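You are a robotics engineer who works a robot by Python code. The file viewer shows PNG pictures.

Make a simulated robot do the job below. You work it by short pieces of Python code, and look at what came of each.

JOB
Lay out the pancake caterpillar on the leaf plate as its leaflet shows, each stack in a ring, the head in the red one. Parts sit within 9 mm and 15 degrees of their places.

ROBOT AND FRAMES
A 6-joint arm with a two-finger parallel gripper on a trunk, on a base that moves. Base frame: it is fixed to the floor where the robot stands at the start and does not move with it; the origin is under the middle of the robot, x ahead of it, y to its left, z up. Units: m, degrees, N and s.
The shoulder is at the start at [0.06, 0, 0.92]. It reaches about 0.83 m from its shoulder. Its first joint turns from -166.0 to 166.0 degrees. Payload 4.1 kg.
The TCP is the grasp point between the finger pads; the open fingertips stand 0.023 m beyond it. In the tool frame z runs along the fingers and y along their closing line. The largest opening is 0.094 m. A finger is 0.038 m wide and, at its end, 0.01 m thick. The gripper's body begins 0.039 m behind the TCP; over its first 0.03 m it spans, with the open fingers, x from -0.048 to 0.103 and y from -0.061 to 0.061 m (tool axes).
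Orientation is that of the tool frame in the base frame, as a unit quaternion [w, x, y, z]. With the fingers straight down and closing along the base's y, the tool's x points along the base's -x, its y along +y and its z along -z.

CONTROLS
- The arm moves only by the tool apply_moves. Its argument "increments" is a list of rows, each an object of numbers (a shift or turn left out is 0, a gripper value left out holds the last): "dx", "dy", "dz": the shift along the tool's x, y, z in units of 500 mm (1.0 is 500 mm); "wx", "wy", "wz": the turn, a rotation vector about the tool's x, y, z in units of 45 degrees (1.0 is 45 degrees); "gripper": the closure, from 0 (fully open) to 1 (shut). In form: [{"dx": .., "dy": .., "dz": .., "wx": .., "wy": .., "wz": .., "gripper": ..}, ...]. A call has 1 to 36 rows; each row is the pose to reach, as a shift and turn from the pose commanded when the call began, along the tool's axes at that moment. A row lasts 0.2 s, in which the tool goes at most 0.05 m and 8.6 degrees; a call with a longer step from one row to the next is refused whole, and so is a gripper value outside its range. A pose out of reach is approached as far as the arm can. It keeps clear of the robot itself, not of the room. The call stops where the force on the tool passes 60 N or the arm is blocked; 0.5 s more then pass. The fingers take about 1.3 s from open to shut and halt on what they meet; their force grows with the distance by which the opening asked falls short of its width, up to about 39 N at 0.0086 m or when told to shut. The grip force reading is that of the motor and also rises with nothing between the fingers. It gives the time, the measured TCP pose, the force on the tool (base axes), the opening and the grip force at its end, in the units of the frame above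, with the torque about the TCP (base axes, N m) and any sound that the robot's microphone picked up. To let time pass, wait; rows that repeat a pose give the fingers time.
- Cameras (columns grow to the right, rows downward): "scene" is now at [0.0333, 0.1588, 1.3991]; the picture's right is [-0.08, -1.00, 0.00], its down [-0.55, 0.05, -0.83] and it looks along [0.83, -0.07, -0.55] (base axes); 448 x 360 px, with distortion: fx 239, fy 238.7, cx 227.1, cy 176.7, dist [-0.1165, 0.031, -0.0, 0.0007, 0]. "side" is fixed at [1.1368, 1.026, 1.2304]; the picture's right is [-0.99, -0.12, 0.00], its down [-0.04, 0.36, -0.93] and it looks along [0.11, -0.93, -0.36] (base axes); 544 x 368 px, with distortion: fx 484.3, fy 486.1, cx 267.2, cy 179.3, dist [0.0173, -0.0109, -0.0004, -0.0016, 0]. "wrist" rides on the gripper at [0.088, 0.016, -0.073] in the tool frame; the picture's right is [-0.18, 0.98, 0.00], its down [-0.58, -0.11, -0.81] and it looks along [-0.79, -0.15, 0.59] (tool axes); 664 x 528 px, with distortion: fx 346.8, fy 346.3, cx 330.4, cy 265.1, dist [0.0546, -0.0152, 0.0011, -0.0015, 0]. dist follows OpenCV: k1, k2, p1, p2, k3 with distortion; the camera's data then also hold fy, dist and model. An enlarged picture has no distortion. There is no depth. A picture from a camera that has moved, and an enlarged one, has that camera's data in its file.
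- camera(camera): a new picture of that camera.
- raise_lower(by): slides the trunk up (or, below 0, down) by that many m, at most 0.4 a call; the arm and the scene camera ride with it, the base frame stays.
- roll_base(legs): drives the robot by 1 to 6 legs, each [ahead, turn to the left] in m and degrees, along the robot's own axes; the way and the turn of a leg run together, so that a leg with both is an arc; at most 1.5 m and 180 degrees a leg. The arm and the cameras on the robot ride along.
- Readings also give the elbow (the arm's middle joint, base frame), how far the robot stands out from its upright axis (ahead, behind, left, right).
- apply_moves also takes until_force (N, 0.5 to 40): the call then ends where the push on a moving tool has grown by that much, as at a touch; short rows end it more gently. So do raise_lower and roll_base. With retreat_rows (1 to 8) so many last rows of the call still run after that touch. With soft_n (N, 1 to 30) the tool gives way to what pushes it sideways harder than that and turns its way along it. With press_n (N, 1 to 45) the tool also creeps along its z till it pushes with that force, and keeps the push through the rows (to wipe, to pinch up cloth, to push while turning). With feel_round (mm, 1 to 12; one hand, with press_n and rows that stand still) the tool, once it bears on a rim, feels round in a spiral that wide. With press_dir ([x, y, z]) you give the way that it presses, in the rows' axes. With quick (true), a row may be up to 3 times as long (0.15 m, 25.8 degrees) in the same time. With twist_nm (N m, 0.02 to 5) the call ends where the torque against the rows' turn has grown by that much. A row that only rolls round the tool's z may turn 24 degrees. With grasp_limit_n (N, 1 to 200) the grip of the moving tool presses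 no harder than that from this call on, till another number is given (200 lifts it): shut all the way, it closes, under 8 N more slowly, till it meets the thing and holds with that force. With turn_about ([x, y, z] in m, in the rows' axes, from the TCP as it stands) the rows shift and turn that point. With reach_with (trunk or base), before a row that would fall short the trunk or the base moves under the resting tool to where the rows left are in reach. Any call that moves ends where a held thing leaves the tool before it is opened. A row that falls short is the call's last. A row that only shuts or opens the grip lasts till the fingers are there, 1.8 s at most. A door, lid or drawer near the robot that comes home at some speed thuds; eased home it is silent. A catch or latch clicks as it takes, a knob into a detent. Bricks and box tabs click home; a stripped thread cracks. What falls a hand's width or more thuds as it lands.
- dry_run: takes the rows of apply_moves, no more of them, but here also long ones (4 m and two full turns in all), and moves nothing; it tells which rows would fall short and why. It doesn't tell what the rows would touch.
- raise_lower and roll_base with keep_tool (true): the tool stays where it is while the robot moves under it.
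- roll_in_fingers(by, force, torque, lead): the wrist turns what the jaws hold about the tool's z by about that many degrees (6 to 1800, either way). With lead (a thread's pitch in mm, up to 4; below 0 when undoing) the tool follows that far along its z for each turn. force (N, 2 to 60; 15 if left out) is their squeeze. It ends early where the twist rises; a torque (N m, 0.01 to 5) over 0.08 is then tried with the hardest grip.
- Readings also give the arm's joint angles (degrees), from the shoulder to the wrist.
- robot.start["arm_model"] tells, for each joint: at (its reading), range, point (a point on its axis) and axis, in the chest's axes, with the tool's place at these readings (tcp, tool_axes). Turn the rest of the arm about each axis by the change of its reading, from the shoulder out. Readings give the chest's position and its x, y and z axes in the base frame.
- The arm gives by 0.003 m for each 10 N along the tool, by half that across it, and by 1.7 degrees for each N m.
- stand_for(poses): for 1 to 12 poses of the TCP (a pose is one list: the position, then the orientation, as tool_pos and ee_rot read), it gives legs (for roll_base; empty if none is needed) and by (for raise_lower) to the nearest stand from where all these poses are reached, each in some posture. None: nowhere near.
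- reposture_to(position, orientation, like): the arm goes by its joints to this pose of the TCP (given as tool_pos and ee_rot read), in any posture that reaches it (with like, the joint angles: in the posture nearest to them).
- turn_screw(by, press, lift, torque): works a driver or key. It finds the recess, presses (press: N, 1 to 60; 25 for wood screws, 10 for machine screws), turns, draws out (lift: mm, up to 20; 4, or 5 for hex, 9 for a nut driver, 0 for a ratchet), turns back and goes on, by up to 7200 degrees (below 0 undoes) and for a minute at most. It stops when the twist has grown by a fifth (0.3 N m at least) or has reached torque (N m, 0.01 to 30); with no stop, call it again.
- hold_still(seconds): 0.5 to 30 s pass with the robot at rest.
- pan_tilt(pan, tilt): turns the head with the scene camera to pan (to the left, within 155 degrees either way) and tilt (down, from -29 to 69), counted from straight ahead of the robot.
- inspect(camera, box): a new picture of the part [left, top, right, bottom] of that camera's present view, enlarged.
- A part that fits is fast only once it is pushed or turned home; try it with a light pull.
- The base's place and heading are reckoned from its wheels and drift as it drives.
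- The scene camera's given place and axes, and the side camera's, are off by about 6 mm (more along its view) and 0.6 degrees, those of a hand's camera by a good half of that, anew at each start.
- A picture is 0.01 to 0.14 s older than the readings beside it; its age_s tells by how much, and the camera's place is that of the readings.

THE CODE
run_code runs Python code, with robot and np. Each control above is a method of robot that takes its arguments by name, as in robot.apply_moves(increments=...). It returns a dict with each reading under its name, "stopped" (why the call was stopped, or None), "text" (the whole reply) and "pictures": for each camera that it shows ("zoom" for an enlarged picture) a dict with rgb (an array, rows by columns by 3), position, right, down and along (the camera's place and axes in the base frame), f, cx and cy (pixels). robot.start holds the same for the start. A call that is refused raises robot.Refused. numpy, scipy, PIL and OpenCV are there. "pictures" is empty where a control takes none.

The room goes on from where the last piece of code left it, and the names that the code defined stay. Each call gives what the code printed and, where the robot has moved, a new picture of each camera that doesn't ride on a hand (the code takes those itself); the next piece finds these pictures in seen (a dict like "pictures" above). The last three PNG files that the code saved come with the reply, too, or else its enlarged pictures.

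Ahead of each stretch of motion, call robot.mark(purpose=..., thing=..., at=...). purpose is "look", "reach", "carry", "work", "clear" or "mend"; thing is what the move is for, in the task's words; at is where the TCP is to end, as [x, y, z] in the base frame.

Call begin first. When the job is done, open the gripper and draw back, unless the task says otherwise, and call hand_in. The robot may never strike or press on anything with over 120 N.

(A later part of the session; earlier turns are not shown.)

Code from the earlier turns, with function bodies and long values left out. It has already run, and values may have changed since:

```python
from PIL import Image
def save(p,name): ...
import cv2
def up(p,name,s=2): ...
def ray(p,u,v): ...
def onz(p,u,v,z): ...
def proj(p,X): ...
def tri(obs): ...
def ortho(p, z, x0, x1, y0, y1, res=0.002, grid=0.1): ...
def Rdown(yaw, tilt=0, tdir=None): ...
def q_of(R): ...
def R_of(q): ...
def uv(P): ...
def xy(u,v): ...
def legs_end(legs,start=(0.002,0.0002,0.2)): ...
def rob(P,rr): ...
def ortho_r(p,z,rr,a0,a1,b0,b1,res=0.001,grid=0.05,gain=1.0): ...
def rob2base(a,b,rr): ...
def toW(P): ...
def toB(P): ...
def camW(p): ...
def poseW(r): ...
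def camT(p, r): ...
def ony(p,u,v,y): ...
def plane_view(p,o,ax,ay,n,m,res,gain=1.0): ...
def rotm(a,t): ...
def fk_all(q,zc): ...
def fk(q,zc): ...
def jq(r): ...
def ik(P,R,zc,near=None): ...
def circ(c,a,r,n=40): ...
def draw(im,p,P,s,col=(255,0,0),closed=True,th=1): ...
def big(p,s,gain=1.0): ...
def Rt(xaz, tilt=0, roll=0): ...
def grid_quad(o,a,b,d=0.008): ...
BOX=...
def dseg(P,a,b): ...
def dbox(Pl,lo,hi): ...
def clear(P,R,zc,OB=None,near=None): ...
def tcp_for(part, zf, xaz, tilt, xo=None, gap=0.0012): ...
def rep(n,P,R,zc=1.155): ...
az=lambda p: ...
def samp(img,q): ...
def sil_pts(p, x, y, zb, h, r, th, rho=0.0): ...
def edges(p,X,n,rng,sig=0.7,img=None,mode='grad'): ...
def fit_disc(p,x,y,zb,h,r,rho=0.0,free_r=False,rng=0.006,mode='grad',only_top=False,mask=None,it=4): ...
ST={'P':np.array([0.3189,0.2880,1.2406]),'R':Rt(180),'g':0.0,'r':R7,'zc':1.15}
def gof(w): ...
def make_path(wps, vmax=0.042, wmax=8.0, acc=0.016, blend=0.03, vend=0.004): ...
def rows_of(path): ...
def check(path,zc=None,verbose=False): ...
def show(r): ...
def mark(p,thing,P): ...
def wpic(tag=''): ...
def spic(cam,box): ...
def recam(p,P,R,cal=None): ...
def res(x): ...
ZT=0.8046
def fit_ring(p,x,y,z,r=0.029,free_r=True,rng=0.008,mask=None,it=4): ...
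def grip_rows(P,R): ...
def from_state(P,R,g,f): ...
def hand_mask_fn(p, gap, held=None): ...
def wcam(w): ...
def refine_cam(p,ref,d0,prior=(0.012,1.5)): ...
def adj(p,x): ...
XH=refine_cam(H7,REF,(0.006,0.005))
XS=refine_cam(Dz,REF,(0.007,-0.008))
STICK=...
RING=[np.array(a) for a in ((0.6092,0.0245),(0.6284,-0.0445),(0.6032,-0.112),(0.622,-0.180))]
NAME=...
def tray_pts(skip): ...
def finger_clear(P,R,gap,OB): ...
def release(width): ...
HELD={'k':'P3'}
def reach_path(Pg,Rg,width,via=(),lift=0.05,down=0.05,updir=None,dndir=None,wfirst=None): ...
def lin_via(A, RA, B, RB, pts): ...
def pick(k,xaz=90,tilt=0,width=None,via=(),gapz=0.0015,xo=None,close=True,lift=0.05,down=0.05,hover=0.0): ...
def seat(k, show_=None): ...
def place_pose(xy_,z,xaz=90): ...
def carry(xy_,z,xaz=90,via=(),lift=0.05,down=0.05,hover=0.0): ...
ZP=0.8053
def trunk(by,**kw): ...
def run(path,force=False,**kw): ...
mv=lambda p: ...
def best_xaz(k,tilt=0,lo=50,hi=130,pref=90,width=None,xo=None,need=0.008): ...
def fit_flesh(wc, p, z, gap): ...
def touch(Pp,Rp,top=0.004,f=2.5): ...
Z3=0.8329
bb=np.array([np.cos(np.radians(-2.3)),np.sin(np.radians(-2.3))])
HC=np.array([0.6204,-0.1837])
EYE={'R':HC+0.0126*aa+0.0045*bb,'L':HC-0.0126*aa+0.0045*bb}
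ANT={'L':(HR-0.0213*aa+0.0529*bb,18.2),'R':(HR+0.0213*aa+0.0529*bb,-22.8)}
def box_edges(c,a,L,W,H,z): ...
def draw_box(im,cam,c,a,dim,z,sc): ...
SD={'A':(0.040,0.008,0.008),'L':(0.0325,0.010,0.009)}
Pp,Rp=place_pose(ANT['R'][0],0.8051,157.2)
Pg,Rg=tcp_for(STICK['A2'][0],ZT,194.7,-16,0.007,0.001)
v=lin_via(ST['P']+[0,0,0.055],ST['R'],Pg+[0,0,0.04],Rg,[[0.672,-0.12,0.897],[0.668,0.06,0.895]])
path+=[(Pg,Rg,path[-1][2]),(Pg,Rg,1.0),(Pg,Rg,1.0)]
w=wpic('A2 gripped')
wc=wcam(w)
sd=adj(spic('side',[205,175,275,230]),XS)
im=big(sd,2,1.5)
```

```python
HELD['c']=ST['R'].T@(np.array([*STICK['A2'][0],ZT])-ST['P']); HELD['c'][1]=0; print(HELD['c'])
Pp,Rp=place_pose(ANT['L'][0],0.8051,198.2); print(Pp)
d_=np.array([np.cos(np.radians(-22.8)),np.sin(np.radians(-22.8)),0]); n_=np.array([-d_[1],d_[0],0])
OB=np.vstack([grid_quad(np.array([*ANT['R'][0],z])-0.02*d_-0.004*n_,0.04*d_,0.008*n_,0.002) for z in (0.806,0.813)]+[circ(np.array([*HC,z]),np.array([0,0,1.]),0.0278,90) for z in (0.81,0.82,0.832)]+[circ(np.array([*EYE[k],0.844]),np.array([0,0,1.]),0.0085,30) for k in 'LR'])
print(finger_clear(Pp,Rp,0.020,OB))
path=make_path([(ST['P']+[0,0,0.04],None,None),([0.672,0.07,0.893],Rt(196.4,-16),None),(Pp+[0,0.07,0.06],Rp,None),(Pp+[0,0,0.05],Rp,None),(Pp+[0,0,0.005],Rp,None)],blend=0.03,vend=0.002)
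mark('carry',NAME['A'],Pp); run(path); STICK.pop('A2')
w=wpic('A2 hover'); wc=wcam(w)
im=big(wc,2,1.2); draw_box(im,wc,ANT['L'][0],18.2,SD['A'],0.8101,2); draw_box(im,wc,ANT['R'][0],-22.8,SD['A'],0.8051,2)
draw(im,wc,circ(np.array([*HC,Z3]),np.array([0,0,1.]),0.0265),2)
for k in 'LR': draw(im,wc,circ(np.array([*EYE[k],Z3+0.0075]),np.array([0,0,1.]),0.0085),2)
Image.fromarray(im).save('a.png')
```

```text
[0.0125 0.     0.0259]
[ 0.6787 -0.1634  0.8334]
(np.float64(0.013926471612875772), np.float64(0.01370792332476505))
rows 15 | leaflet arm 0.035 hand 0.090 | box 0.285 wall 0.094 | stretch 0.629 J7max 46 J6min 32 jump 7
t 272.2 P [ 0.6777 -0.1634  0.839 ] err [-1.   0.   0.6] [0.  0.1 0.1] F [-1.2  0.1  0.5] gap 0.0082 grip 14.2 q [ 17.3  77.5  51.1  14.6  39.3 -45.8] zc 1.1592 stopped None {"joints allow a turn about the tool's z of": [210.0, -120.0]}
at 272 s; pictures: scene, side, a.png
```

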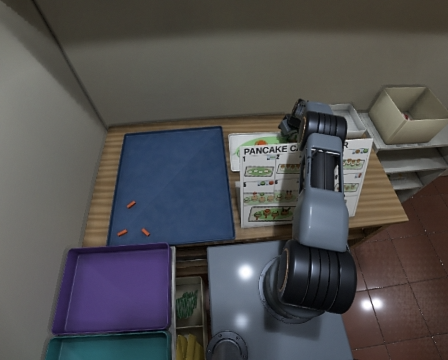

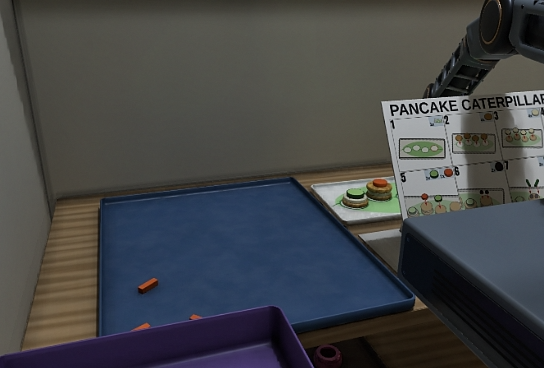

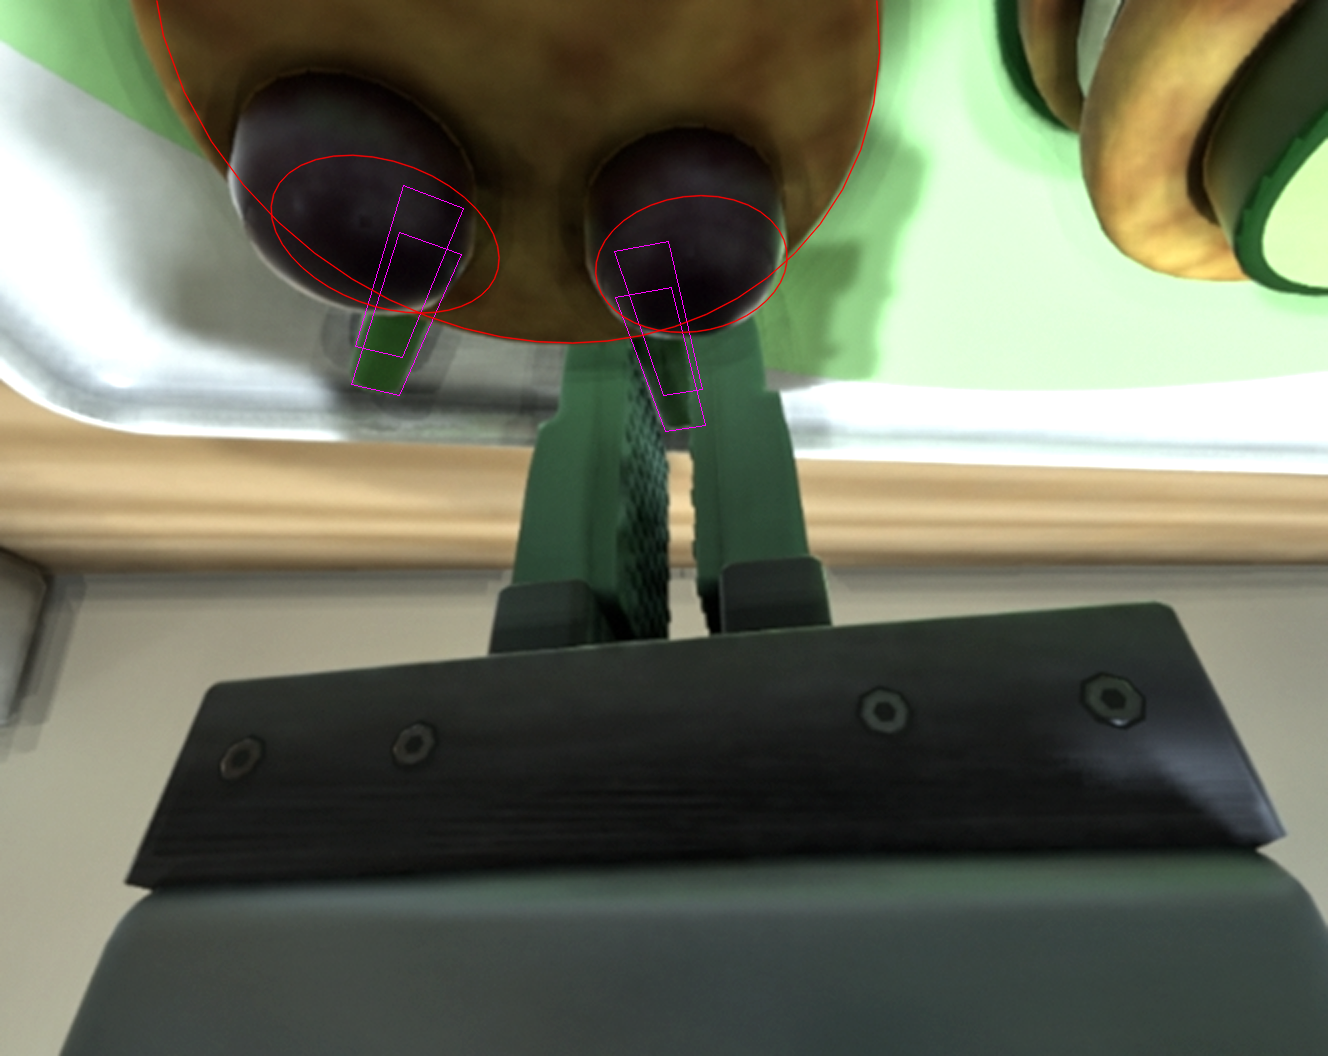

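```python
mark('carry',NAME['A'],Pp)
run([(Pp+[0,0,0.002],Rp,1.0),(Pp+[0,0,0.0],Rp,1.0),(Pp+[0,0,0.0],Rp,1.0)])
release(0.020)
w=wpic('A2 placed'); wc=wcam(w)
im=big(wc,3,1.3); draw_box(im,wc,ANT['L'][0],18.2,SD['A'],0.8051,3); draw_box(im,wc,ANT['R'][0],-22.8,SD['A'],0.8051,3); Image.fromarray(im[150:1050,350:1400]).save('a.png')
s2=adj(spic('scene',[105,195,165,243]),XH)
Image.fromarray(np.hstack([ortho(s2,ZT+0.009,p[0]-0.03,p[0]+0.03,p[1]-0.03,p[1]+0.03,0.00015,0.01) for p in (STICK[k][0] for k in ('L1','L2','L3'))])).save('b.png')
sd=adj(spic('side',[120,265,220,335]),XS); im=big(sd,2,1.4)
for k in ('L1','L2','L3'): draw_box(im,sd,*STICK[k],SD['L'],ZT,2)
Image.fromarray(im).save('c.png')
```

```text
rows 3 | leaflet arm 0.032 hand 0.088 | box 0.388 wall 0.094 | stretch 0.619 J7max 46 J6min 39 jump 1
t 272.9 P [ 0.678  -0.1621  0.8334] err [-0.7  1.3 -0. ] [0.  0.1 0.1] F [-1.1  0.5  0.1] gap 0.0082 grip 13.8 q [ 17.3  78.4  50.3  14.6  39.3 -45.8] zc 1.1592 stopped None {"joints allow a turn about the tool's z of": [210.0, -120.0]}
rows 2 | leaflet arm 0.032 hand 0.088 | box 0.388 wall 0.094 | stretch 0.619 J7max 46 J6min 39 jump 1
t 273.9 P [ 0.6781 -0.162   0.8332] err [-0.6  1.4 -0.2] [0.  0.1 0.1] F [-1.1  0.6  0.2] gap 0.0205 grip 0.1 q [ 17.3  78.4  50.3  14.7  39.2 -45.8] zc 1.1592 stopped None {'mean force': [0.06, 0.1, 0.14], "joints allow a turn about the tool's z of": [210.0, -120.0]}
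at 274 s; pictures: scene, side, a.png, b.png, c.png
```

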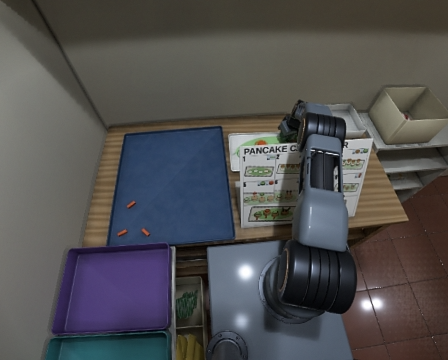

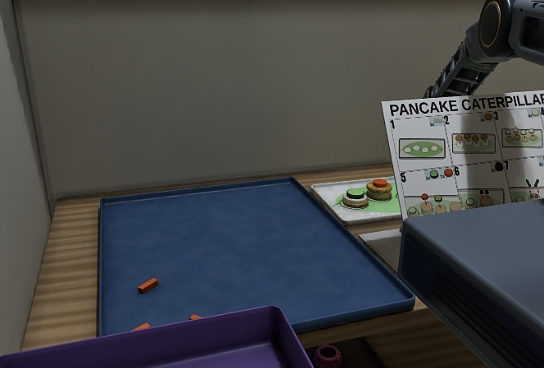

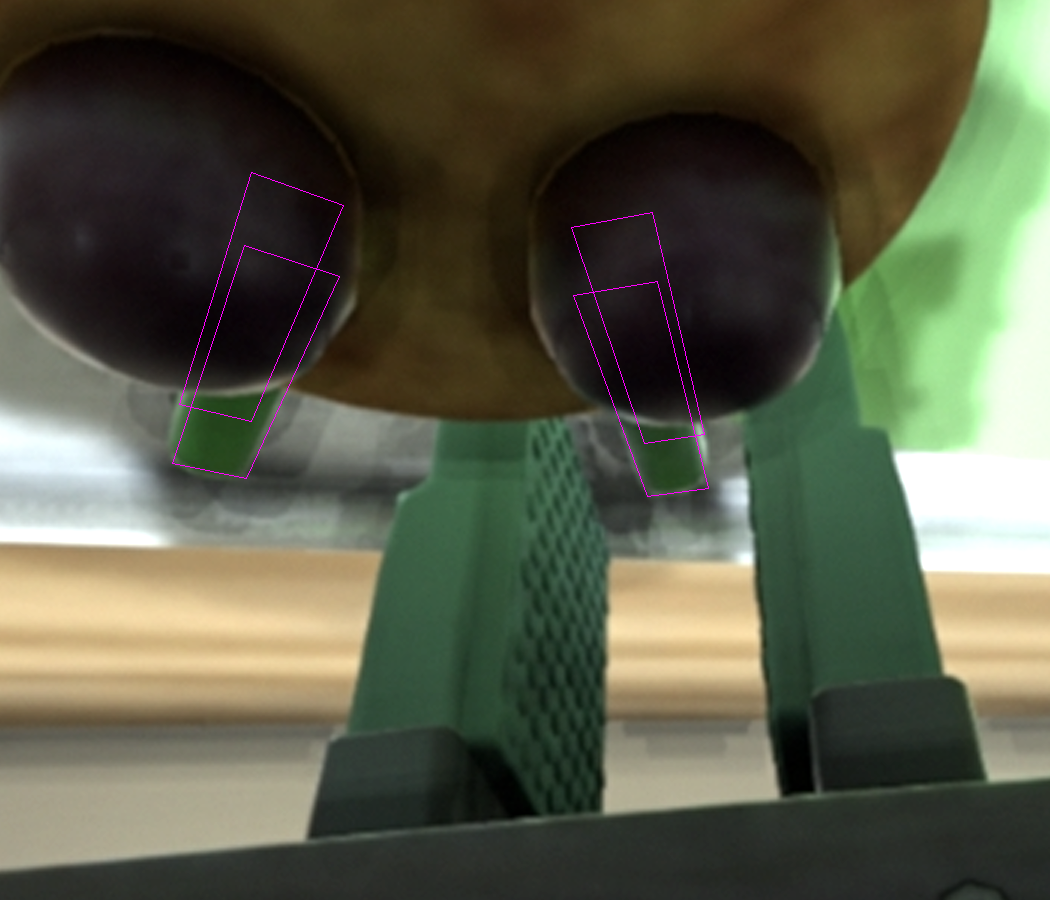

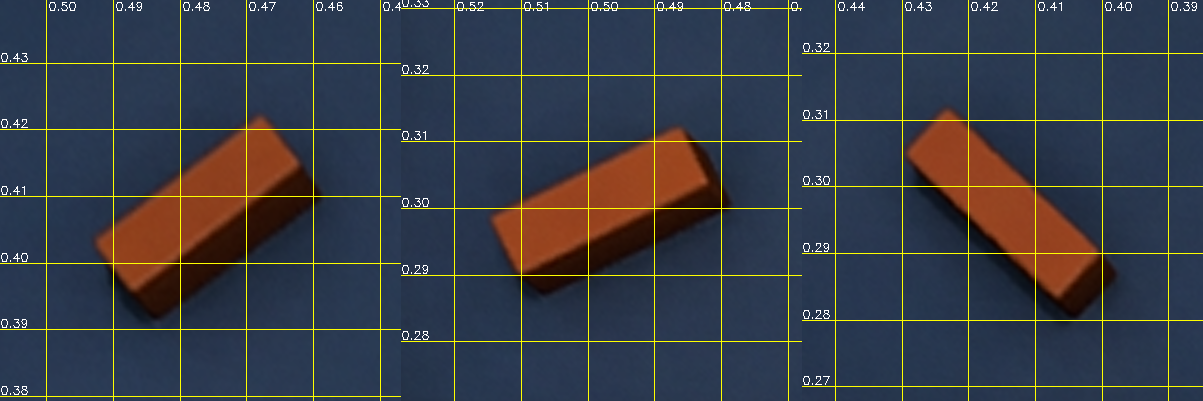

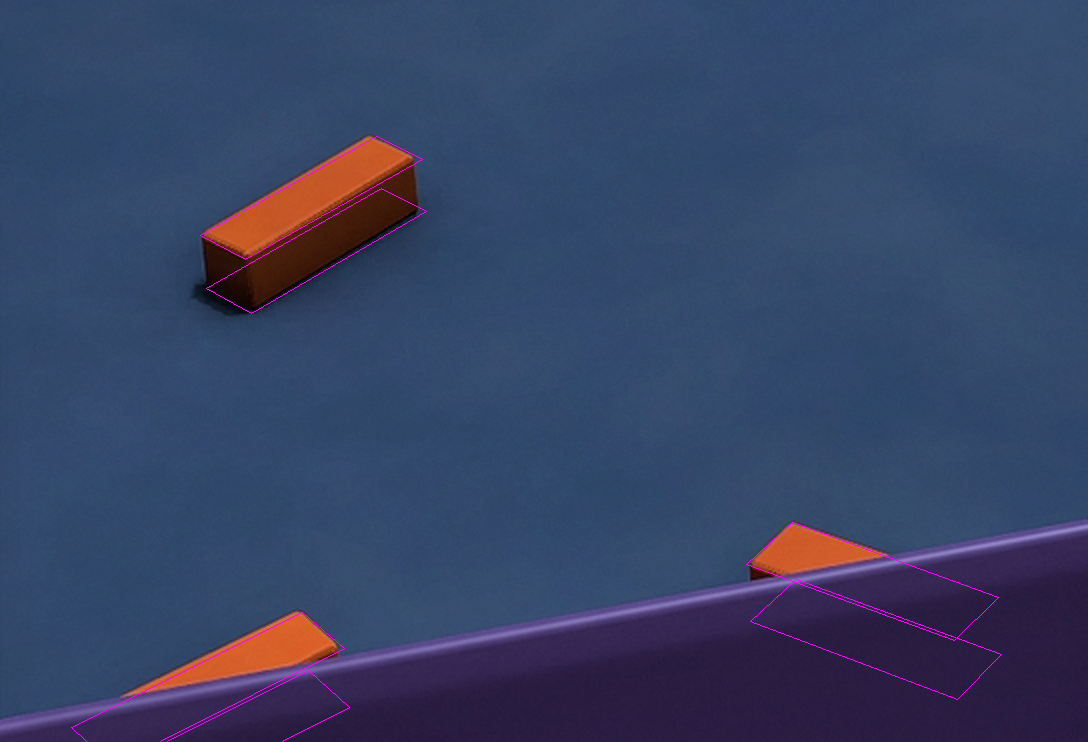

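```python
STICK['L1']=(np.array([0.4089,0.4773]),127.6); STICK['L2']=(np.array([0.3012,0.498]),115.6); STICK['L3']=(np.array([0.2975,0.4149]),226.7)
SD['L']=(0.032,0.009,0.009)
LEG=[np.array(p)-0.050*bb for p in ((0.6093,0.0251),(0.6287,-0.0444),(0.604,-0.1106))]
Pg,Rg=tcp_for(STICK['L3'][0],ZT,226.7,14,0.006,0.001); print(Pg,finger_clear(Pg,Rg,0.025,tray_pts('L3')))
v=lin_via(ST['P']+[0,0,0.055],ST['R'],Pg+[0,0,0.045],Rg,[[0.665,-0.07,0.898],[0.61,0.14,0.897],[0.42,0.35,0.89]])
path=make_path([(ST['P']+[0,0,0.055],None,None)]+[(a,b,gof(0.025)) for a,b in v]+[(Pg+[0,0,0.045],Rg,None),(Pg,Rg,None)],blend=0.035,vend=0.003)
path+=[(Pg,Rg,path[-1][2]),(Pg,Rg,1.0),(Pg,Rg,1.0)]
check(path,verbose=True); print(robot.dry_run(increments=rows_of(path))['text'][:300])
for k in ('L1','L2'):
    P,R=tcp_for(STICK[k][0],ZT,STICK[k][1],12,0.006,0.001); rep(k,P,R,ST['zc']); print(clear(P,R,ST['zc'],BOX)[2:],finger_clear(P,R,0.025,tray_pts(k)))
```

```text
[0.2928 0.4099 0.8325] (np.float64(0.00852505654902956), np.float64(0.045187459937681355))
[ 0.6787 -0.1634  0.8474] [ 17  77  52  15  40 -46] 0.616 0.041 0.094
[ 0.6781 -0.1595  0.8767] [ 17  72  55  14  40 -45] 0.608 0.061 0.105
[ 0.6728 -0.1234  0.8925] [ 14  67  61  12  40 -42] 0.595 0.077 0.108
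[ 0.6664 -0.0821  0.8964] [  9  65  66   9  39 -38] 0.584 0.083 0.105
[ 0.6574 -0.0412  0.8978] [  5  63  70   7  38 -33] 0.574 0.085 0.100
[ 0.6468 -0.0006  0.8977] [  1  61  73   5  37 -29] 0.566 0.085 0.092
[0.6362 0.04   0.8975] [ -4  60  74   2  38 -25] 0.561 0.083 0.087
[0.6256 0.0805 0.8973] [ -8  60  75   1  39 -20] 0.559 0.080 0.084
[0.6142 0.1209 0.8971] [-12  60  75  -1  41 -17] 0.560 0.077 0.076
[0.5938 0.1573 0.8964] [-17  59  77  -2  42 -13] 0.555 0.079 0.074
[0.5659 0.1887 0.8954] [-21  58  80  -3  42 -10] 0.544 0.086 0.069
[0.5378 0.2198 0.8943] [-25  56  83  -3  42  -7] 0.536 0.101 0.076
[0.5097 0.2509 0.8933] [-30  56  84  -3  43  -4] 0.531 0.123 0.098
[0.4815 0.282  0.8923] [-34  56  85  -3  44  -1] 0.529 0.149 0.126
[0.4534 0.3131 0.8912] [-39  56  84  -2  46   1] 0.530 0.177 0.154
[0.4238 0.3427 0.8898] [-44  57  83  -1  48   3] 0.533 0.206 0.185
[0.3885 0.3648 0.8869] [-48  57  84   0  49   5] 0.530 0.233 0.206
[0.3507 0.3826 0.8832] [-52  57  86   1  49   7] 0.526 0.258 0.223
[0.3141 0.3998 0.8789] [-57  57  86   3  50   9] 0.524 0.284 0.243
[0.2934 0.4096 0.8608] [-59  60  85   4  49  10] 0.529 0.295 0.255
[0.2928 0.4099 0.8411] [-59  63  83   4  48   9] 0.534 0.291 0.254
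[0.2928 0.4099 0.8325] [-59  64  82   4  47   9] 0.536 0.288 0.254
[0.2928 0.4099 0.8325] [-59  64  82   4  47   9] 0.536 0.288 0.254
[0.2928 0.4099 0.8325] [-59  64  82   4  47   9] 0.536 0.288 0.254
[0.2928 0.4099 0.8325] [-59  64  82   4  47   9] 0.536 0.288 0.254
rows 25 | leaflet arm 0.041 hand 0.069 | box 0.000 wall 0.094 | stretch 0.616 J7max 46 J6min 37 jump 6
every row is in reach
L1             d=0.604 arm 0.221 hand 0.306 q=[-51  75  58  16  46  92]
(np.float64(0.13556547392933427), np.float64(0.08738589062466319)) (np.float64(0.028586241799275446), np.float64(0.05897380781290207))
L2             d=0.557 arm 0.291 hand 0.339 q=[-62  67  76  19  32 111]
(np.float64(0.04136552363801532), np.float64(0.0)) (np.float64(0.00892983121376514), np.float64(0.045378856004360014))
at 274 s; pictures: scene, side
```

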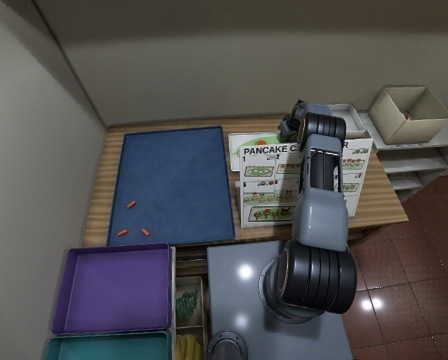

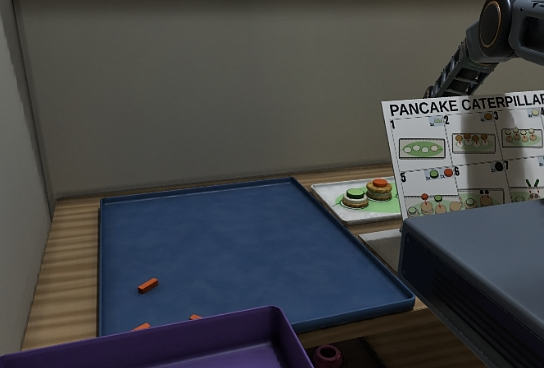

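```python
print(BOX.min(0),BOX.max(0))
print('L3',np.min([finger_clear(P,R,0.025,BOX) for P,R,g in path],0))
for tl in (8,10,12):
    P,R=tcp_for(STICK['L2'][0],ZT,115.6,tl,0.006,0.001); print('L2',tl,finger_clear(P,R,0.025,BOX))
top=BOX[(BOX[:,2]>BOX[:,2].max()-0.001)&(BOX[:,0]>0.23)]
s=adj(spic('scene',[60,215,190,300]),XH); im=big(s,2,1.3)
for p in proj(s,top): cv2.circle(im,(int(p[0]*2+0.5),int(p[1]*2+0.5)),1,(255,255,0),-1)
Image.fromarray(im).save('a.png')
sd=adj(spic('side',[0,260,330,368]),XS); im=big(sd,2,1.3)
for p in proj(sd,top): cv2.circle(im,(int(p[0]*2+0.5),int(p[1]*2+0.5)),1,(255,255,0),-1)
Image.fromarray(im).save('b.png')
```

```text
[-0.054  0.315  0.8  ] [0.246 0.645 0.858]
L3 [0.0137 0.0143]
L2 8 (np.float64(0.018923711360511734), np.float64(0.01002235571578801))
L2 10 (np.float64(0.019122456515185238), np.float64(0.0101454055410923))
L2 12 (np.float64(0.019430912653420982), np.float64(0.010329188230995845))
at 274 s; pictures: a.png, b.png
```

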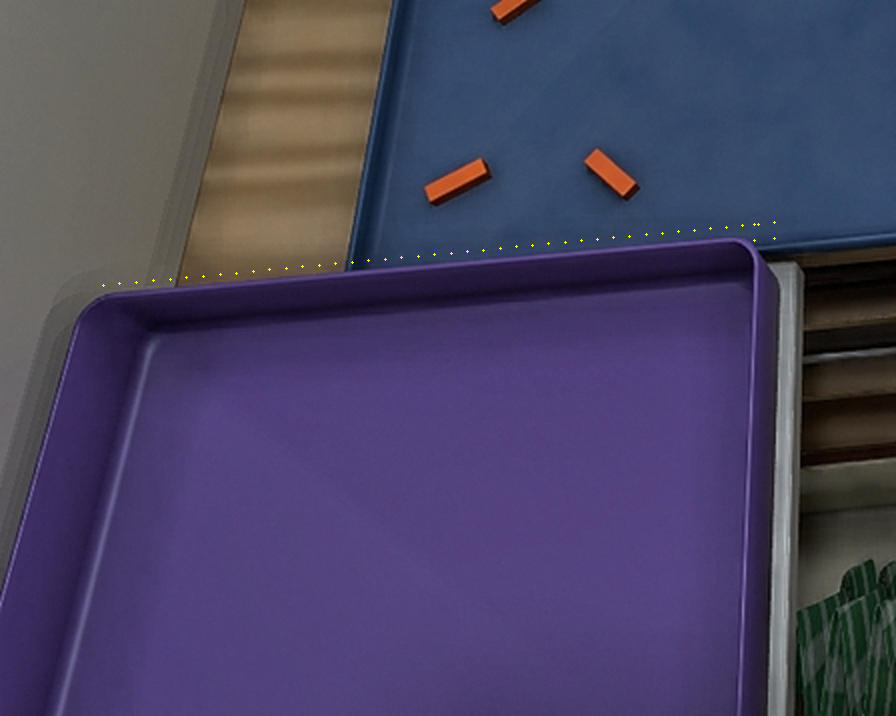

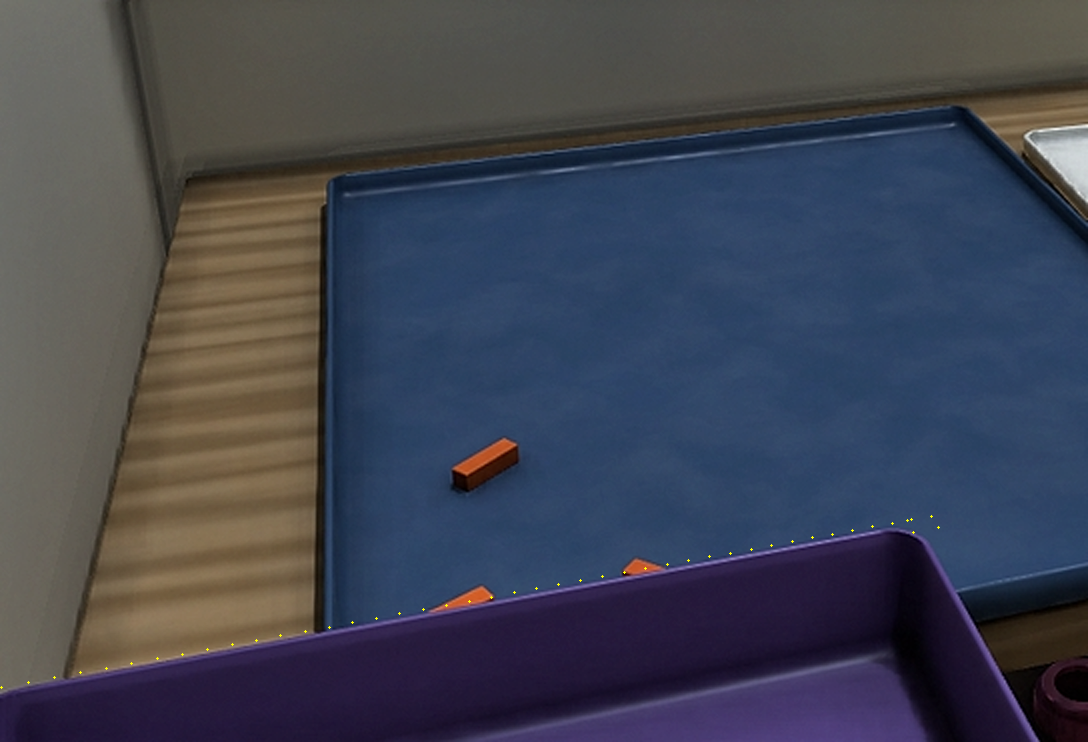

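```python
mark('reach',NAME['L'],Pg); r=run(path,force=True,grasp_limit_n=8); HELD.update(k='L3',tilt=14,xaz=226.7)
w=wpic('L3 gripped'); wc=wcam(w)
im=big(wc,3,1.5); draw_box(im,wc,*STICK['L3'],SD['L'],ZT,3); Image.fromarray(im[150:1050,550:1500]).save('a.png')
HELD['c']=ST['R'].T@(np.array([*STICK['L3'][0],ZT])-ST['P']); HELD['c'][1]=0; print(HELD['c'])
Pp,Rp=place_pose(LEG[2],0.8051,177.7); print(Pp)
def leg_path(Pp,Rp,pre,lift=0.045):
    v=lin_via(ST['P']+[0,0,lift],ST['R'],[0.575,0.12,0.893],Rp,pre)
    return make_path([(ST['P']+[0.004,0,lift],None,None)]+[(a,b,None) for a,b in v]+[([0.578,0.12,0.893],Rp,None),(Pp+[0.006,0.03,0.056],Rp,None),(Pp+[0,0,0.034],Rp,None),(Pp+[0,0,0.005],Rp,None)],blend=0.035,vend=0.002)
path=leg_path(Pp,Rp,[[0.46,0.30,0.89]])
check(path,verbose=True); print(np.min([finger_clear(P,R,0.01,BOX) for P,R,g in path],0)); print(robot.dry_run(increments=rows_of(path))['text'][:300])
```

```text
rows 25 | leaflet arm 0.041 hand 0.069 | box 0.000 wall 0.094 | stretch 0.616 J7max 46 J6min 37 jump 6
t 280.6 P [0.2927 0.4113 0.8335] err [-0.1  1.4  1. ] [-0.2  0.1  0. ] F [ 1.2 -0.5 -0.4] gap 0.0088 grip 19.6 q [-59.2  63.6  82.3   4.4  47.8   9.2] zc 1.1592 stopped None {'mean force': [-0.02, 0.06, -0.04], "joints allow a turn about the tool's z of": [160.0, -180.0]}
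[-0.0134  0.      0.0254]
[ 0.5472 -0.1083  0.833 ]
[0.294  0.4099 0.8459] [-59  62  83   4  48   9] 0.533 0.291 0.254
[0.3026 0.4056 0.8717] [-58  58  85   4  50   9] 0.527 0.291 0.250
[0.3349 0.3842 0.8804] [-53  57  86   4  51   9] 0.525 0.263 0.226
[0.3689 0.3614 0.883 ] [-48  57  85   4  52  10] 0.528 0.233 0.202
[0.4028 0.3385 0.8856] [-44  58  83   4  53  10] 0.533 0.204 0.181
[0.4366 0.3156 0.8882] [-39  59  81   4  55  10] 0.542 0.177 0.165
[0.4665 0.2877 0.89  ] [-34  59  79   4  56  10] 0.548 0.150 0.145
[0.49   0.2542 0.8908] [-29  59  78   4  56  10] 0.550 0.124 0.123
[0.5125 0.2199 0.8913] [-25  60  77   4  57  11] 0.553 0.100 0.108
[0.5349 0.1857 0.8919] [-20  61  75   4  58  11] 0.560 0.084 0.085
[0.5574 0.1514 0.8925] [-16  62  71   4  60  11] 0.569 0.077 0.072
[0.5731 0.1139 0.8927] [-11  63  69   4  61  11] 0.575 0.076 0.066
[0.5721 0.0731 0.8921] [-7 62 72  3 60  8] 0.568 0.078 0.062
[0.567  0.0325 0.8912] [-3 61 75  2 58  5] 0.559 0.076 0.058
[ 0.562  -0.0082  0.8904] [ 1 60 77  0 57  1] 0.553 0.074 0.054
[ 0.5569 -0.0488  0.8895] [ 5 60 78 -1 56 -2] 0.551 0.071 0.050
[ 0.5515 -0.0862  0.8822] [ 9 61 78 -2 56 -6] 0.552 0.064 0.043
[ 0.5476 -0.1062  0.8629] [11 63 76 -3 54 -7] 0.555 0.052 0.032
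[ 0.5472 -0.1083  0.8453] [12 66 75 -3 53 -7] 0.560 0.043 0.025
[ 0.5472 -0.1083  0.838 ] [12 67 74 -3 53 -7] 0.562 0.039 0.023
rows 20 | leaflet arm 0.039 hand 0.023 | box 0.000 wall 0.137 | stretch 0.575 J7max 11 J6min 48 jump 5
[0.0202 0.0272]
every row is in reach
at 281 s; pictures: scene, side, a.png
```

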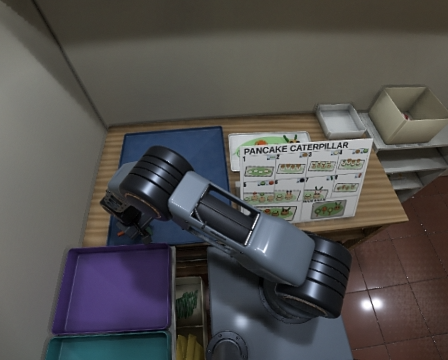

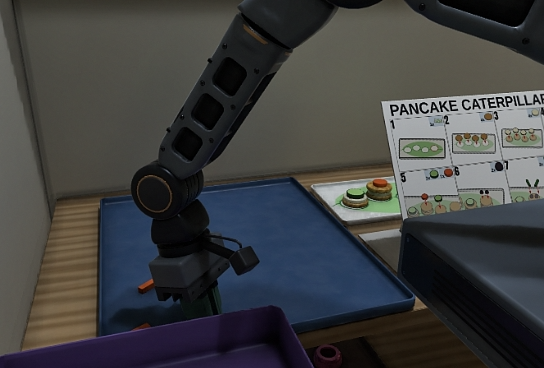

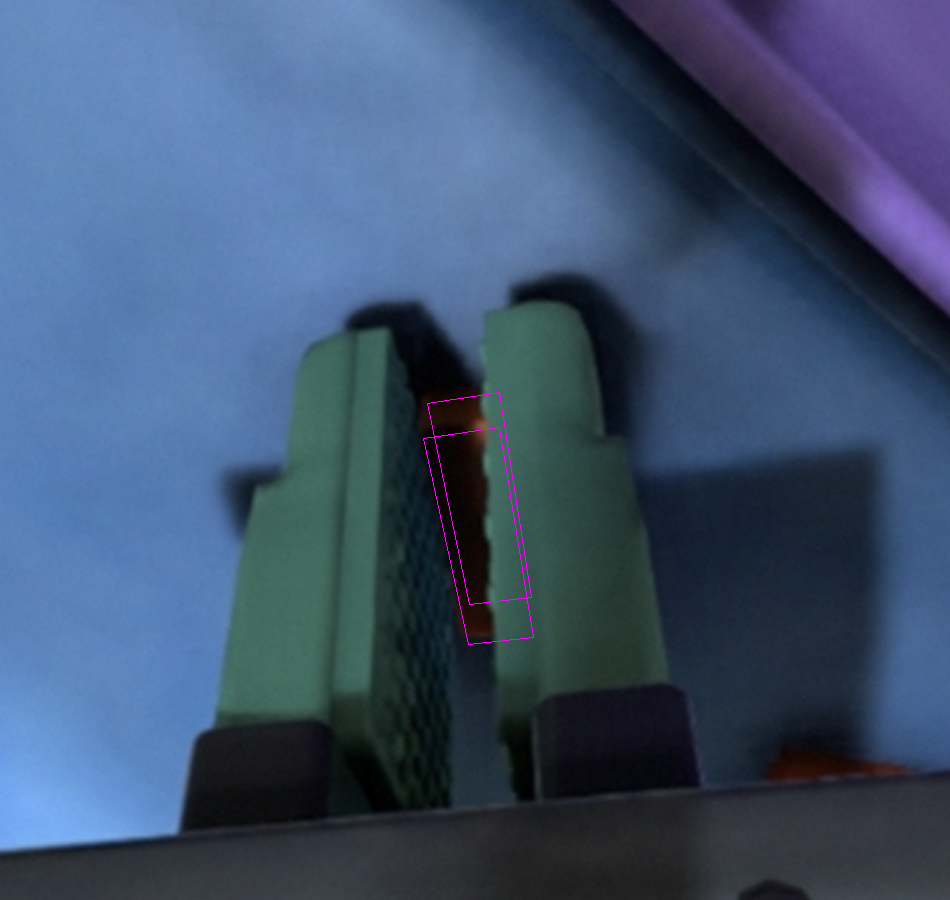

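```python
s=adj(spic('scene',[262,122,312,152]),XH); im=big(s,2,1.0)
draw_box(im,s,ANT['L'][0],18.2,SD['A'],0.8051,2); draw_box(im,s,ANT['R'][0],-22.8,SD['A'],0.8051,2); Image.fromarray(im).save('b.png')
mark('carry',NAME['L'],Pp); run(path,force=True); STICK.pop('L3')
w=wpic('L3 hover'); wc=wcam(w)
im=big(wc,2,1.2); draw_box(im,wc,LEG[2],-2.3,SD['L'],0.8101,2)
for p in RING: draw(im,wc,circ(np.array([p[0],p[1],ZP]),np.array([0,0,1.]),0.0325),2)
Image.fromarray(im).save('a.png')
```

```text
rows 20 | leaflet arm 0.039 hand 0.023 | box 0.000 wall 0.137 | stretch 0.575 J7max 11 J6min 48 jump 5
t 285.1 P [ 0.5469 -0.1077  0.8376] err [-0.3  0.6 -0.4] [0.  0.3 0.2] F [ 0.2 -0.1  0.6] gap 0.0088 grip 19.5 q [11.6 66.7 74.2 -2.9 53.3 -7.1] zc 1.1592 stopped None {"joints allow a turn about the tool's z of": [180.0, -160.0]}
at 285 s; pictures: scene, side, b.png, a.png
```

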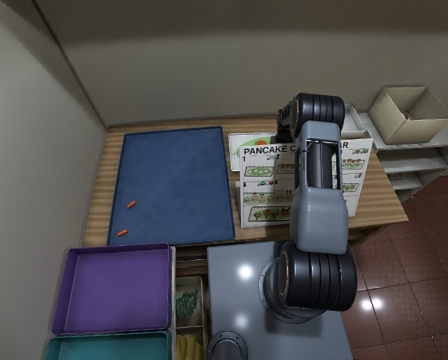

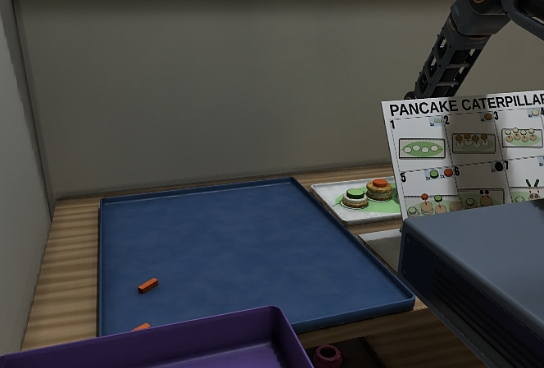

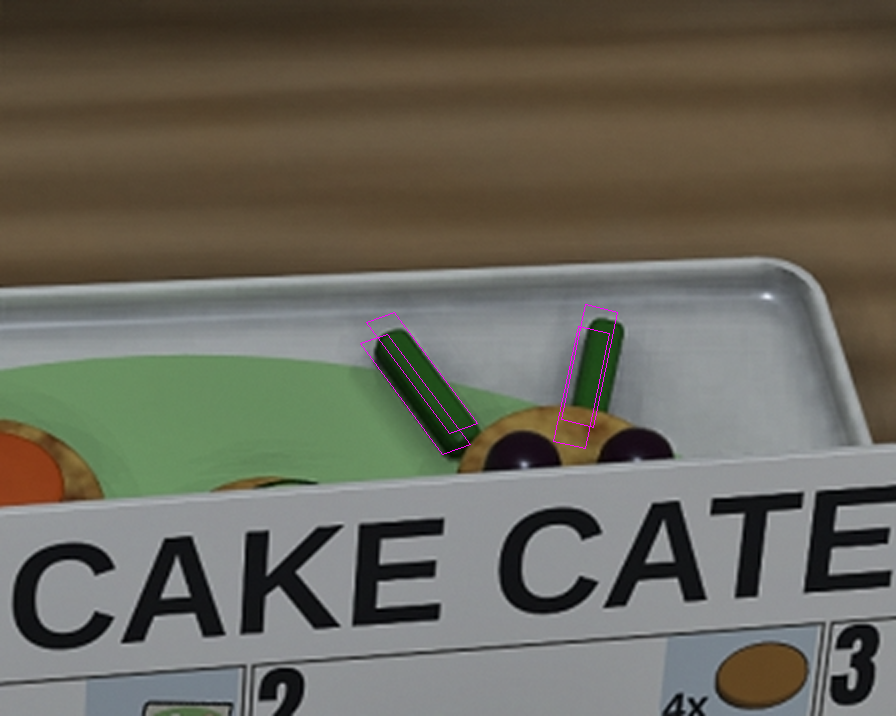

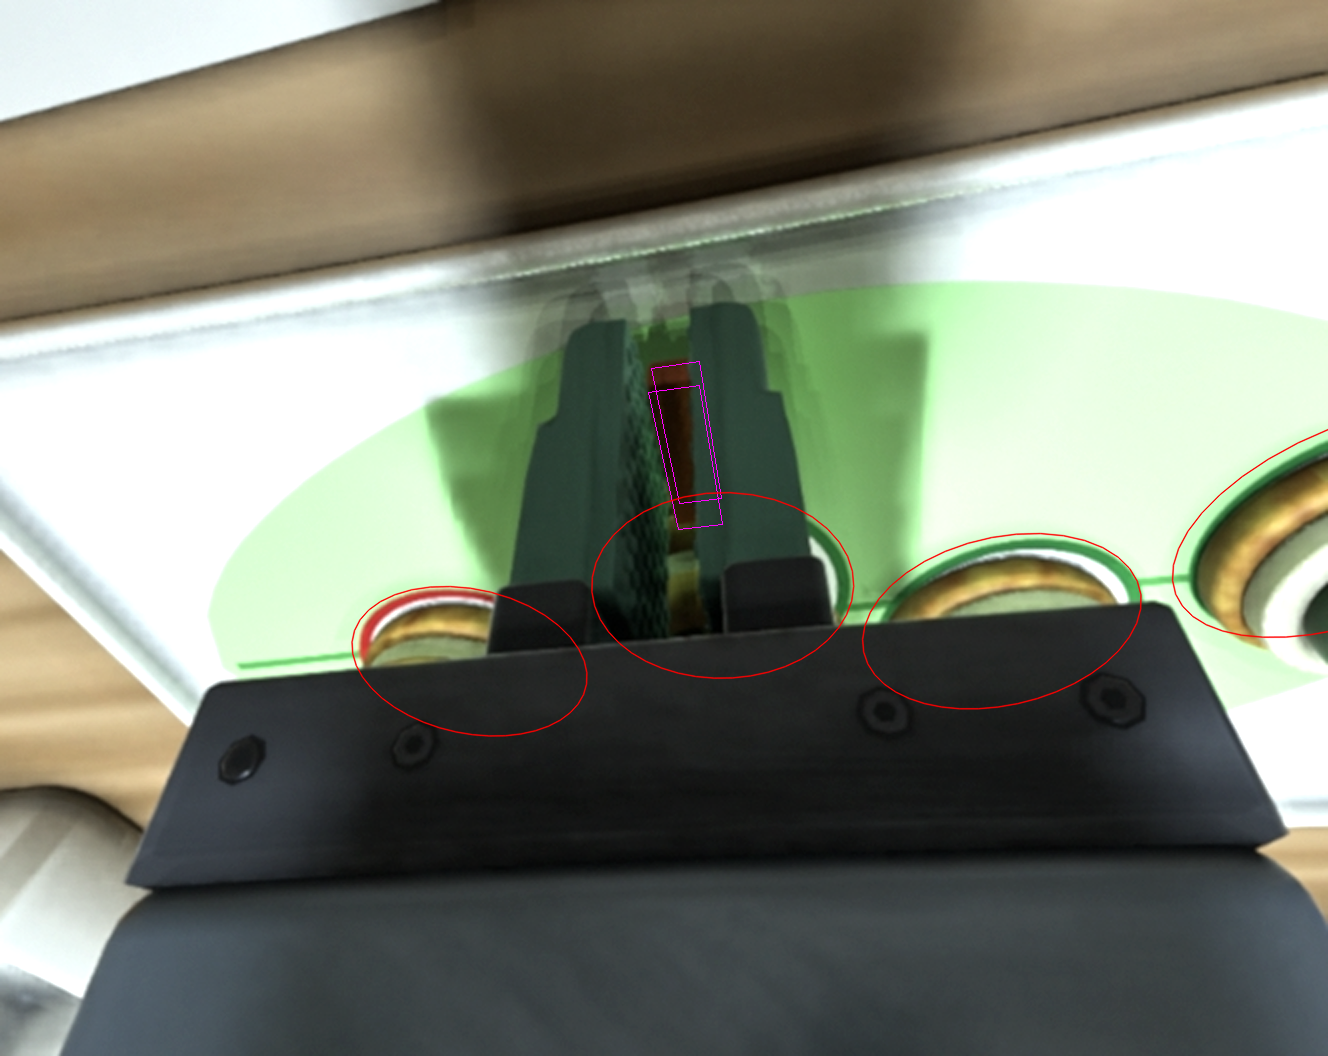

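```python
Pp=Pp+[0.0005,0,0.0006]
mark('carry',NAME['L'],Pp)
run([(Pp+[0,0,0.002],Rp,1.0),(Pp,Rp,1.0),(Pp,Rp,1.0)])
release(0.022)
w=wpic('L3 placed'); wc=wcam(w)
im=big(wc,3,1.3); draw_box(im,wc,LEG[2],-2.3,SD['L'],0.8051,3); Image.fromarray(im[150:1050,550:1500]).save('a.png')
Pg,Rg=tcp_for(STICK['L1'][0],ZT,127.6,12,0.006,0.001); print(Pg,finger_clear(Pg,Rg,0.025,tray_pts('L1')))
R0=ST['R']
path=make_path([(ST['P']+[0,0,0.034],None,None),(ST['P']+[0.008,0.04,0.055],None,gof(0.025)),([0.575,0.12,0.892],Rt(172,14),None),([0.50,0.32,0.885],Rt(148,13),None),(Pg+[0,0,0.04],Rg,None),(Pg,Rg,None)],blend=0.035,vend=0.003)
path+=[(Pg,Rg,path[-1][2]),(Pg,Rg,1.0),(Pg,Rg,1.0)]
check(path,verbose=True); print(robot.dry_run(increments=rows_of(path))['text'][:300])
```

```text
rows 3 | leaflet arm 0.037 hand 0.021 | box 0.388 wall 0.205 | stretch 0.563 J7max 7 J6min 53 jump 1
t 285.8 P [ 0.5477 -0.1069  0.8348] err [0.  1.4 1.2] [0.  0.3 0.2] F [0.8 0.6 0.1] gap 0.0088 grip 19.7 q [11.6 67.3 73.8 -2.9 53.  -7.1] zc 1.1592 stopped None {"joints allow a turn about the tool's z of": [180.0, -160.0]}
rows 2 | leaflet arm 0.037 hand 0.021 | box 0.388 wall 0.205 | stretch 0.563 J7max 7 J6min 53 jump 0
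t 286.8 P [ 0.5477 -0.1068  0.8347] err [0.1 1.5 1.1] [0.  0.3 0.2] F [-0.7  0.3  0.6] gap 0.0219 grip 0.1 q [11.6 67.3 73.8 -2.9 53.  -7.1] zc 1.1592 stopped None {'mean force': [0.1, 0.21, 0.02], "joints allow a turn about the tool's z of": [180.0, -160.0]}
[0.4041 0.4835 0.832 ] (np.float64(0.028586241799275446), np.float64(0.05897380781290207))
[ 0.5477 -0.1083  0.8467] [12 66 75 -3 53 -7] 0.560 0.043 0.026
[ 0.5497 -0.0983  0.8714] [11 62 77 -2 55 -7] 0.554 0.057 0.037
[ 0.5558 -0.0628  0.8865] [ 7 60 77 -1 56 -4] 0.552 0.069 0.049
[ 0.5603 -0.0229  0.8894] [ 3 60 77  0 57  1] 0.552 0.073 0.053
[0.5644 0.0171 0.8902] [-1 60 76  2 57  5] 0.556 0.075 0.056
[0.5686 0.0572 0.8909] [-5 61 74  3 58 10] 0.562 0.076 0.059
[0.5722 0.0974 0.8915] [-9 63 71  5 60 14] 0.570 0.076 0.063
[0.5676 0.1373 0.8913] [-13  63  70   6  60  20] 0.573 0.075 0.080
[0.5543 0.1753 0.8901] [-17  62  72   8  58  26] 0.568 0.077 0.102
[0.5401 0.213  0.8887] [-21  62  73  10  56  33] 0.565 0.087 0.110
[0.526  0.2507 0.8874] [-25  62  73  12  54  41] 0.564 0.103 0.133
[0.5118 0.2884 0.8861] [-29  62  73  14  53  48] 0.566 0.123 0.163
[0.4957 0.3253 0.8843] [-33  63  72  15  52  56] 0.568 0.145 0.186
[0.4762 0.3605 0.8818] [-37  64  71  16  50  63] 0.570 0.169 0.204
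[0.4559 0.3952 0.879 ] [-41  64  70  17  49  71] 0.573 0.193 0.226
[0.4356 0.4299 0.8763] [-45  66  68  17  48  79] 0.580 0.217 0.254
[0.4163 0.4628 0.8731] [-49  68  64  16  47  88] 0.588 0.232 0.284
[0.4046 0.4826 0.8583] [-51  71  61  16  47  93] 0.597 0.232 0.304
[0.4041 0.4835 0.8401] [-51  74  59  16  46  92] 0.602 0.224 0.306
[0.4041 0.4835 0.832 ] [-51  75  58  16  46  92] 0.604 0.221 0.306
[0.4041 0.4835 0.832 ] [-51  75  58  16  46  92] 0.604 0.221 0.306
[0.4041 0.4835 0.832 ] [-51  75  58  16  46  92] 0.604 0.221 0.306
[0.4041 0.4835 0.832 ] [-51  75  58  16  46  92] 0.604 0.221 0.306
rows 23 | leaflet arm 0.043 hand 0.026 | box 0.087 wall 0.058 | stretch 0.604 J7max 93 J6min 46 jump 8
every row is in reach
at 287 s; pictures: scene, side, a.png
```

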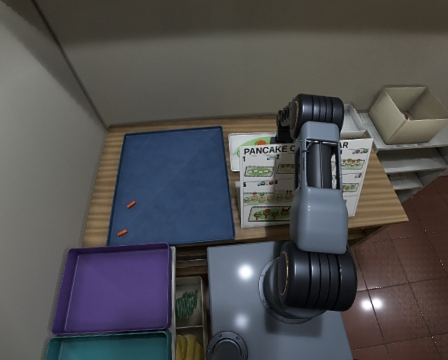

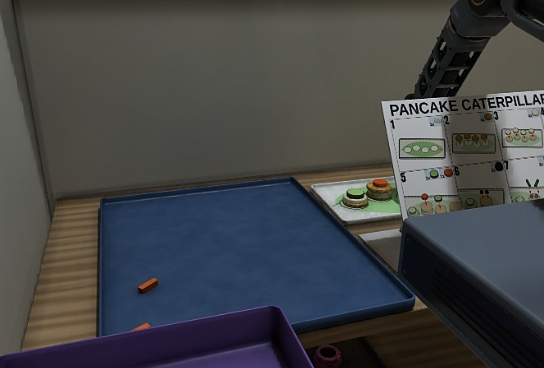

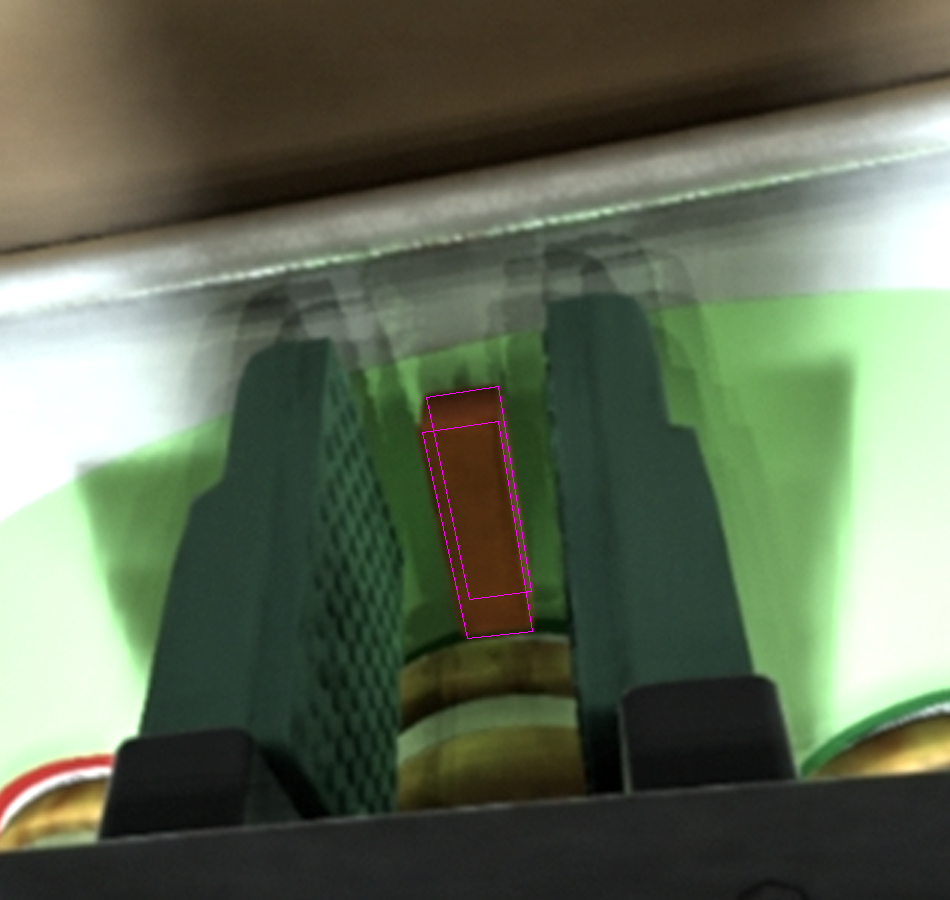

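```python
mark('reach',NAME['L'],Pg); r=run(path,grasp_limit_n=8); HELD.update(k='L1',tilt=12,xaz=127.6)
w=wpic('L1 gripped'); wc=wcam(w)
im=big(wc,3,1.5); draw_box(im,wc,*STICK['L1'],SD['L'],ZT,3); Image.fromarray(im[150:1050,550:1500]).save('a.png')
HELD['c']=ST['R'].T@(np.array([*STICK['L1'][0],ZT])-ST['P']); HELD['c'][1]=0; print(HELD['c'])
Pp,Rp=place_pose(LEG[1],0.8051,177.7); print(Pp)
path=make_path([(ST['P']+[0,0,0.04],None,None),([0.505,0.31,0.885],Rt(150,12),None),([0.578,0.12,0.893],Rt(174,12),None),(Pp+[0.002,0.025,0.058],Rp,None),(Pp+[0,0,0.036],Rp,None),(Pp+[0,0,0.005],Rp,None)],blend=0.035,vend=0.002)
check(path,verbose=True); print(robot.dry_run(increments=rows_of(path))['text'][:300])
```

```text
rows 23 | leaflet arm 0.043 hand 0.026 | box 0.087 wall 0.058 | stretch 0.604 J7max 93 J6min 46 jump 8
t 293.5 P [0.4033 0.4846 0.8332] err [-0.9  1.1  1.2] [0.2 0.1 0.2] F [-0.4 -0.2  0.8] gap 0.0088 grip 13.8 q [-51.2  74.9  57.3  16.4  46.3  92.4] zc 1.1592 stopped None {'mean force': [0.24, 0.09, 0.04], "joints allow a turn about the tool's z of": [80.0, -260.0]}
[-0.0133  0.      0.0252]
[ 0.5709 -0.0421  0.8325]
[0.4041 0.4835 0.8457] [-51  73  59  16  46  92] 0.600 0.227 0.305
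[0.4104 0.4728 0.8696] [-50  69  63  16  47  91] 0.592 0.234 0.294
[0.4305 0.4381 0.8754] [-46  66  67  16  48  82] 0.582 0.222 0.262
[0.4512 0.4025 0.8781] [-42  65  70  16  48  73] 0.574 0.200 0.232
[0.472  0.3668 0.8808] [-38  64  71  15  49  65] 0.570 0.175 0.208
[0.4926 0.331  0.8834] [-34  63  72  14  51  57] 0.568 0.151 0.189
[0.5108 0.294  0.8856] [-30  62  73  13  52  49] 0.566 0.128 0.167
[0.5259 0.2555 0.8873] [-26  62  73  11  53  41] 0.564 0.107 0.137
[0.5407 0.217  0.8889] [-22  62  74   9  54  34] 0.564 0.090 0.112
[0.5556 0.1784 0.8905] [-18  62  73   7  56  26] 0.566 0.079 0.103
[0.5699 0.1396 0.8921] [-14  62  71   5  58  19] 0.570 0.075 0.080
[0.5767 0.0989 0.8925] [-10  62  72   4  58  13] 0.569 0.077 0.064
[0.5757 0.0576 0.8919] [-6 61 74  2 57  8] 0.563 0.078 0.063
[0.5742 0.0163 0.8911] [-1 61 75  1 56  4] 0.559 0.078 0.062
[ 0.5725 -0.022   0.8843] [ 2 61 75  0 56  0] 0.559 0.073 0.060
[ 0.5711 -0.0406  0.8631] [ 4 64 74 -1 54 -2] 0.563 0.061 0.050
[ 0.5709 -0.0421  0.8449] [ 5 67 72 -1 53 -2] 0.567 0.052 0.043
[ 0.5709 -0.0421  0.8375] [ 5 68 72 -1 53 -2] 0.569 0.048 0.040
rows 18 | leaflet arm 0.048 hand 0.040 | box 0.092 wall 0.058 | stretch 0.600 J7max 92 J6min 46 jump 9
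every row is in reach
at 294 s; pictures: scene, side, a.png
```

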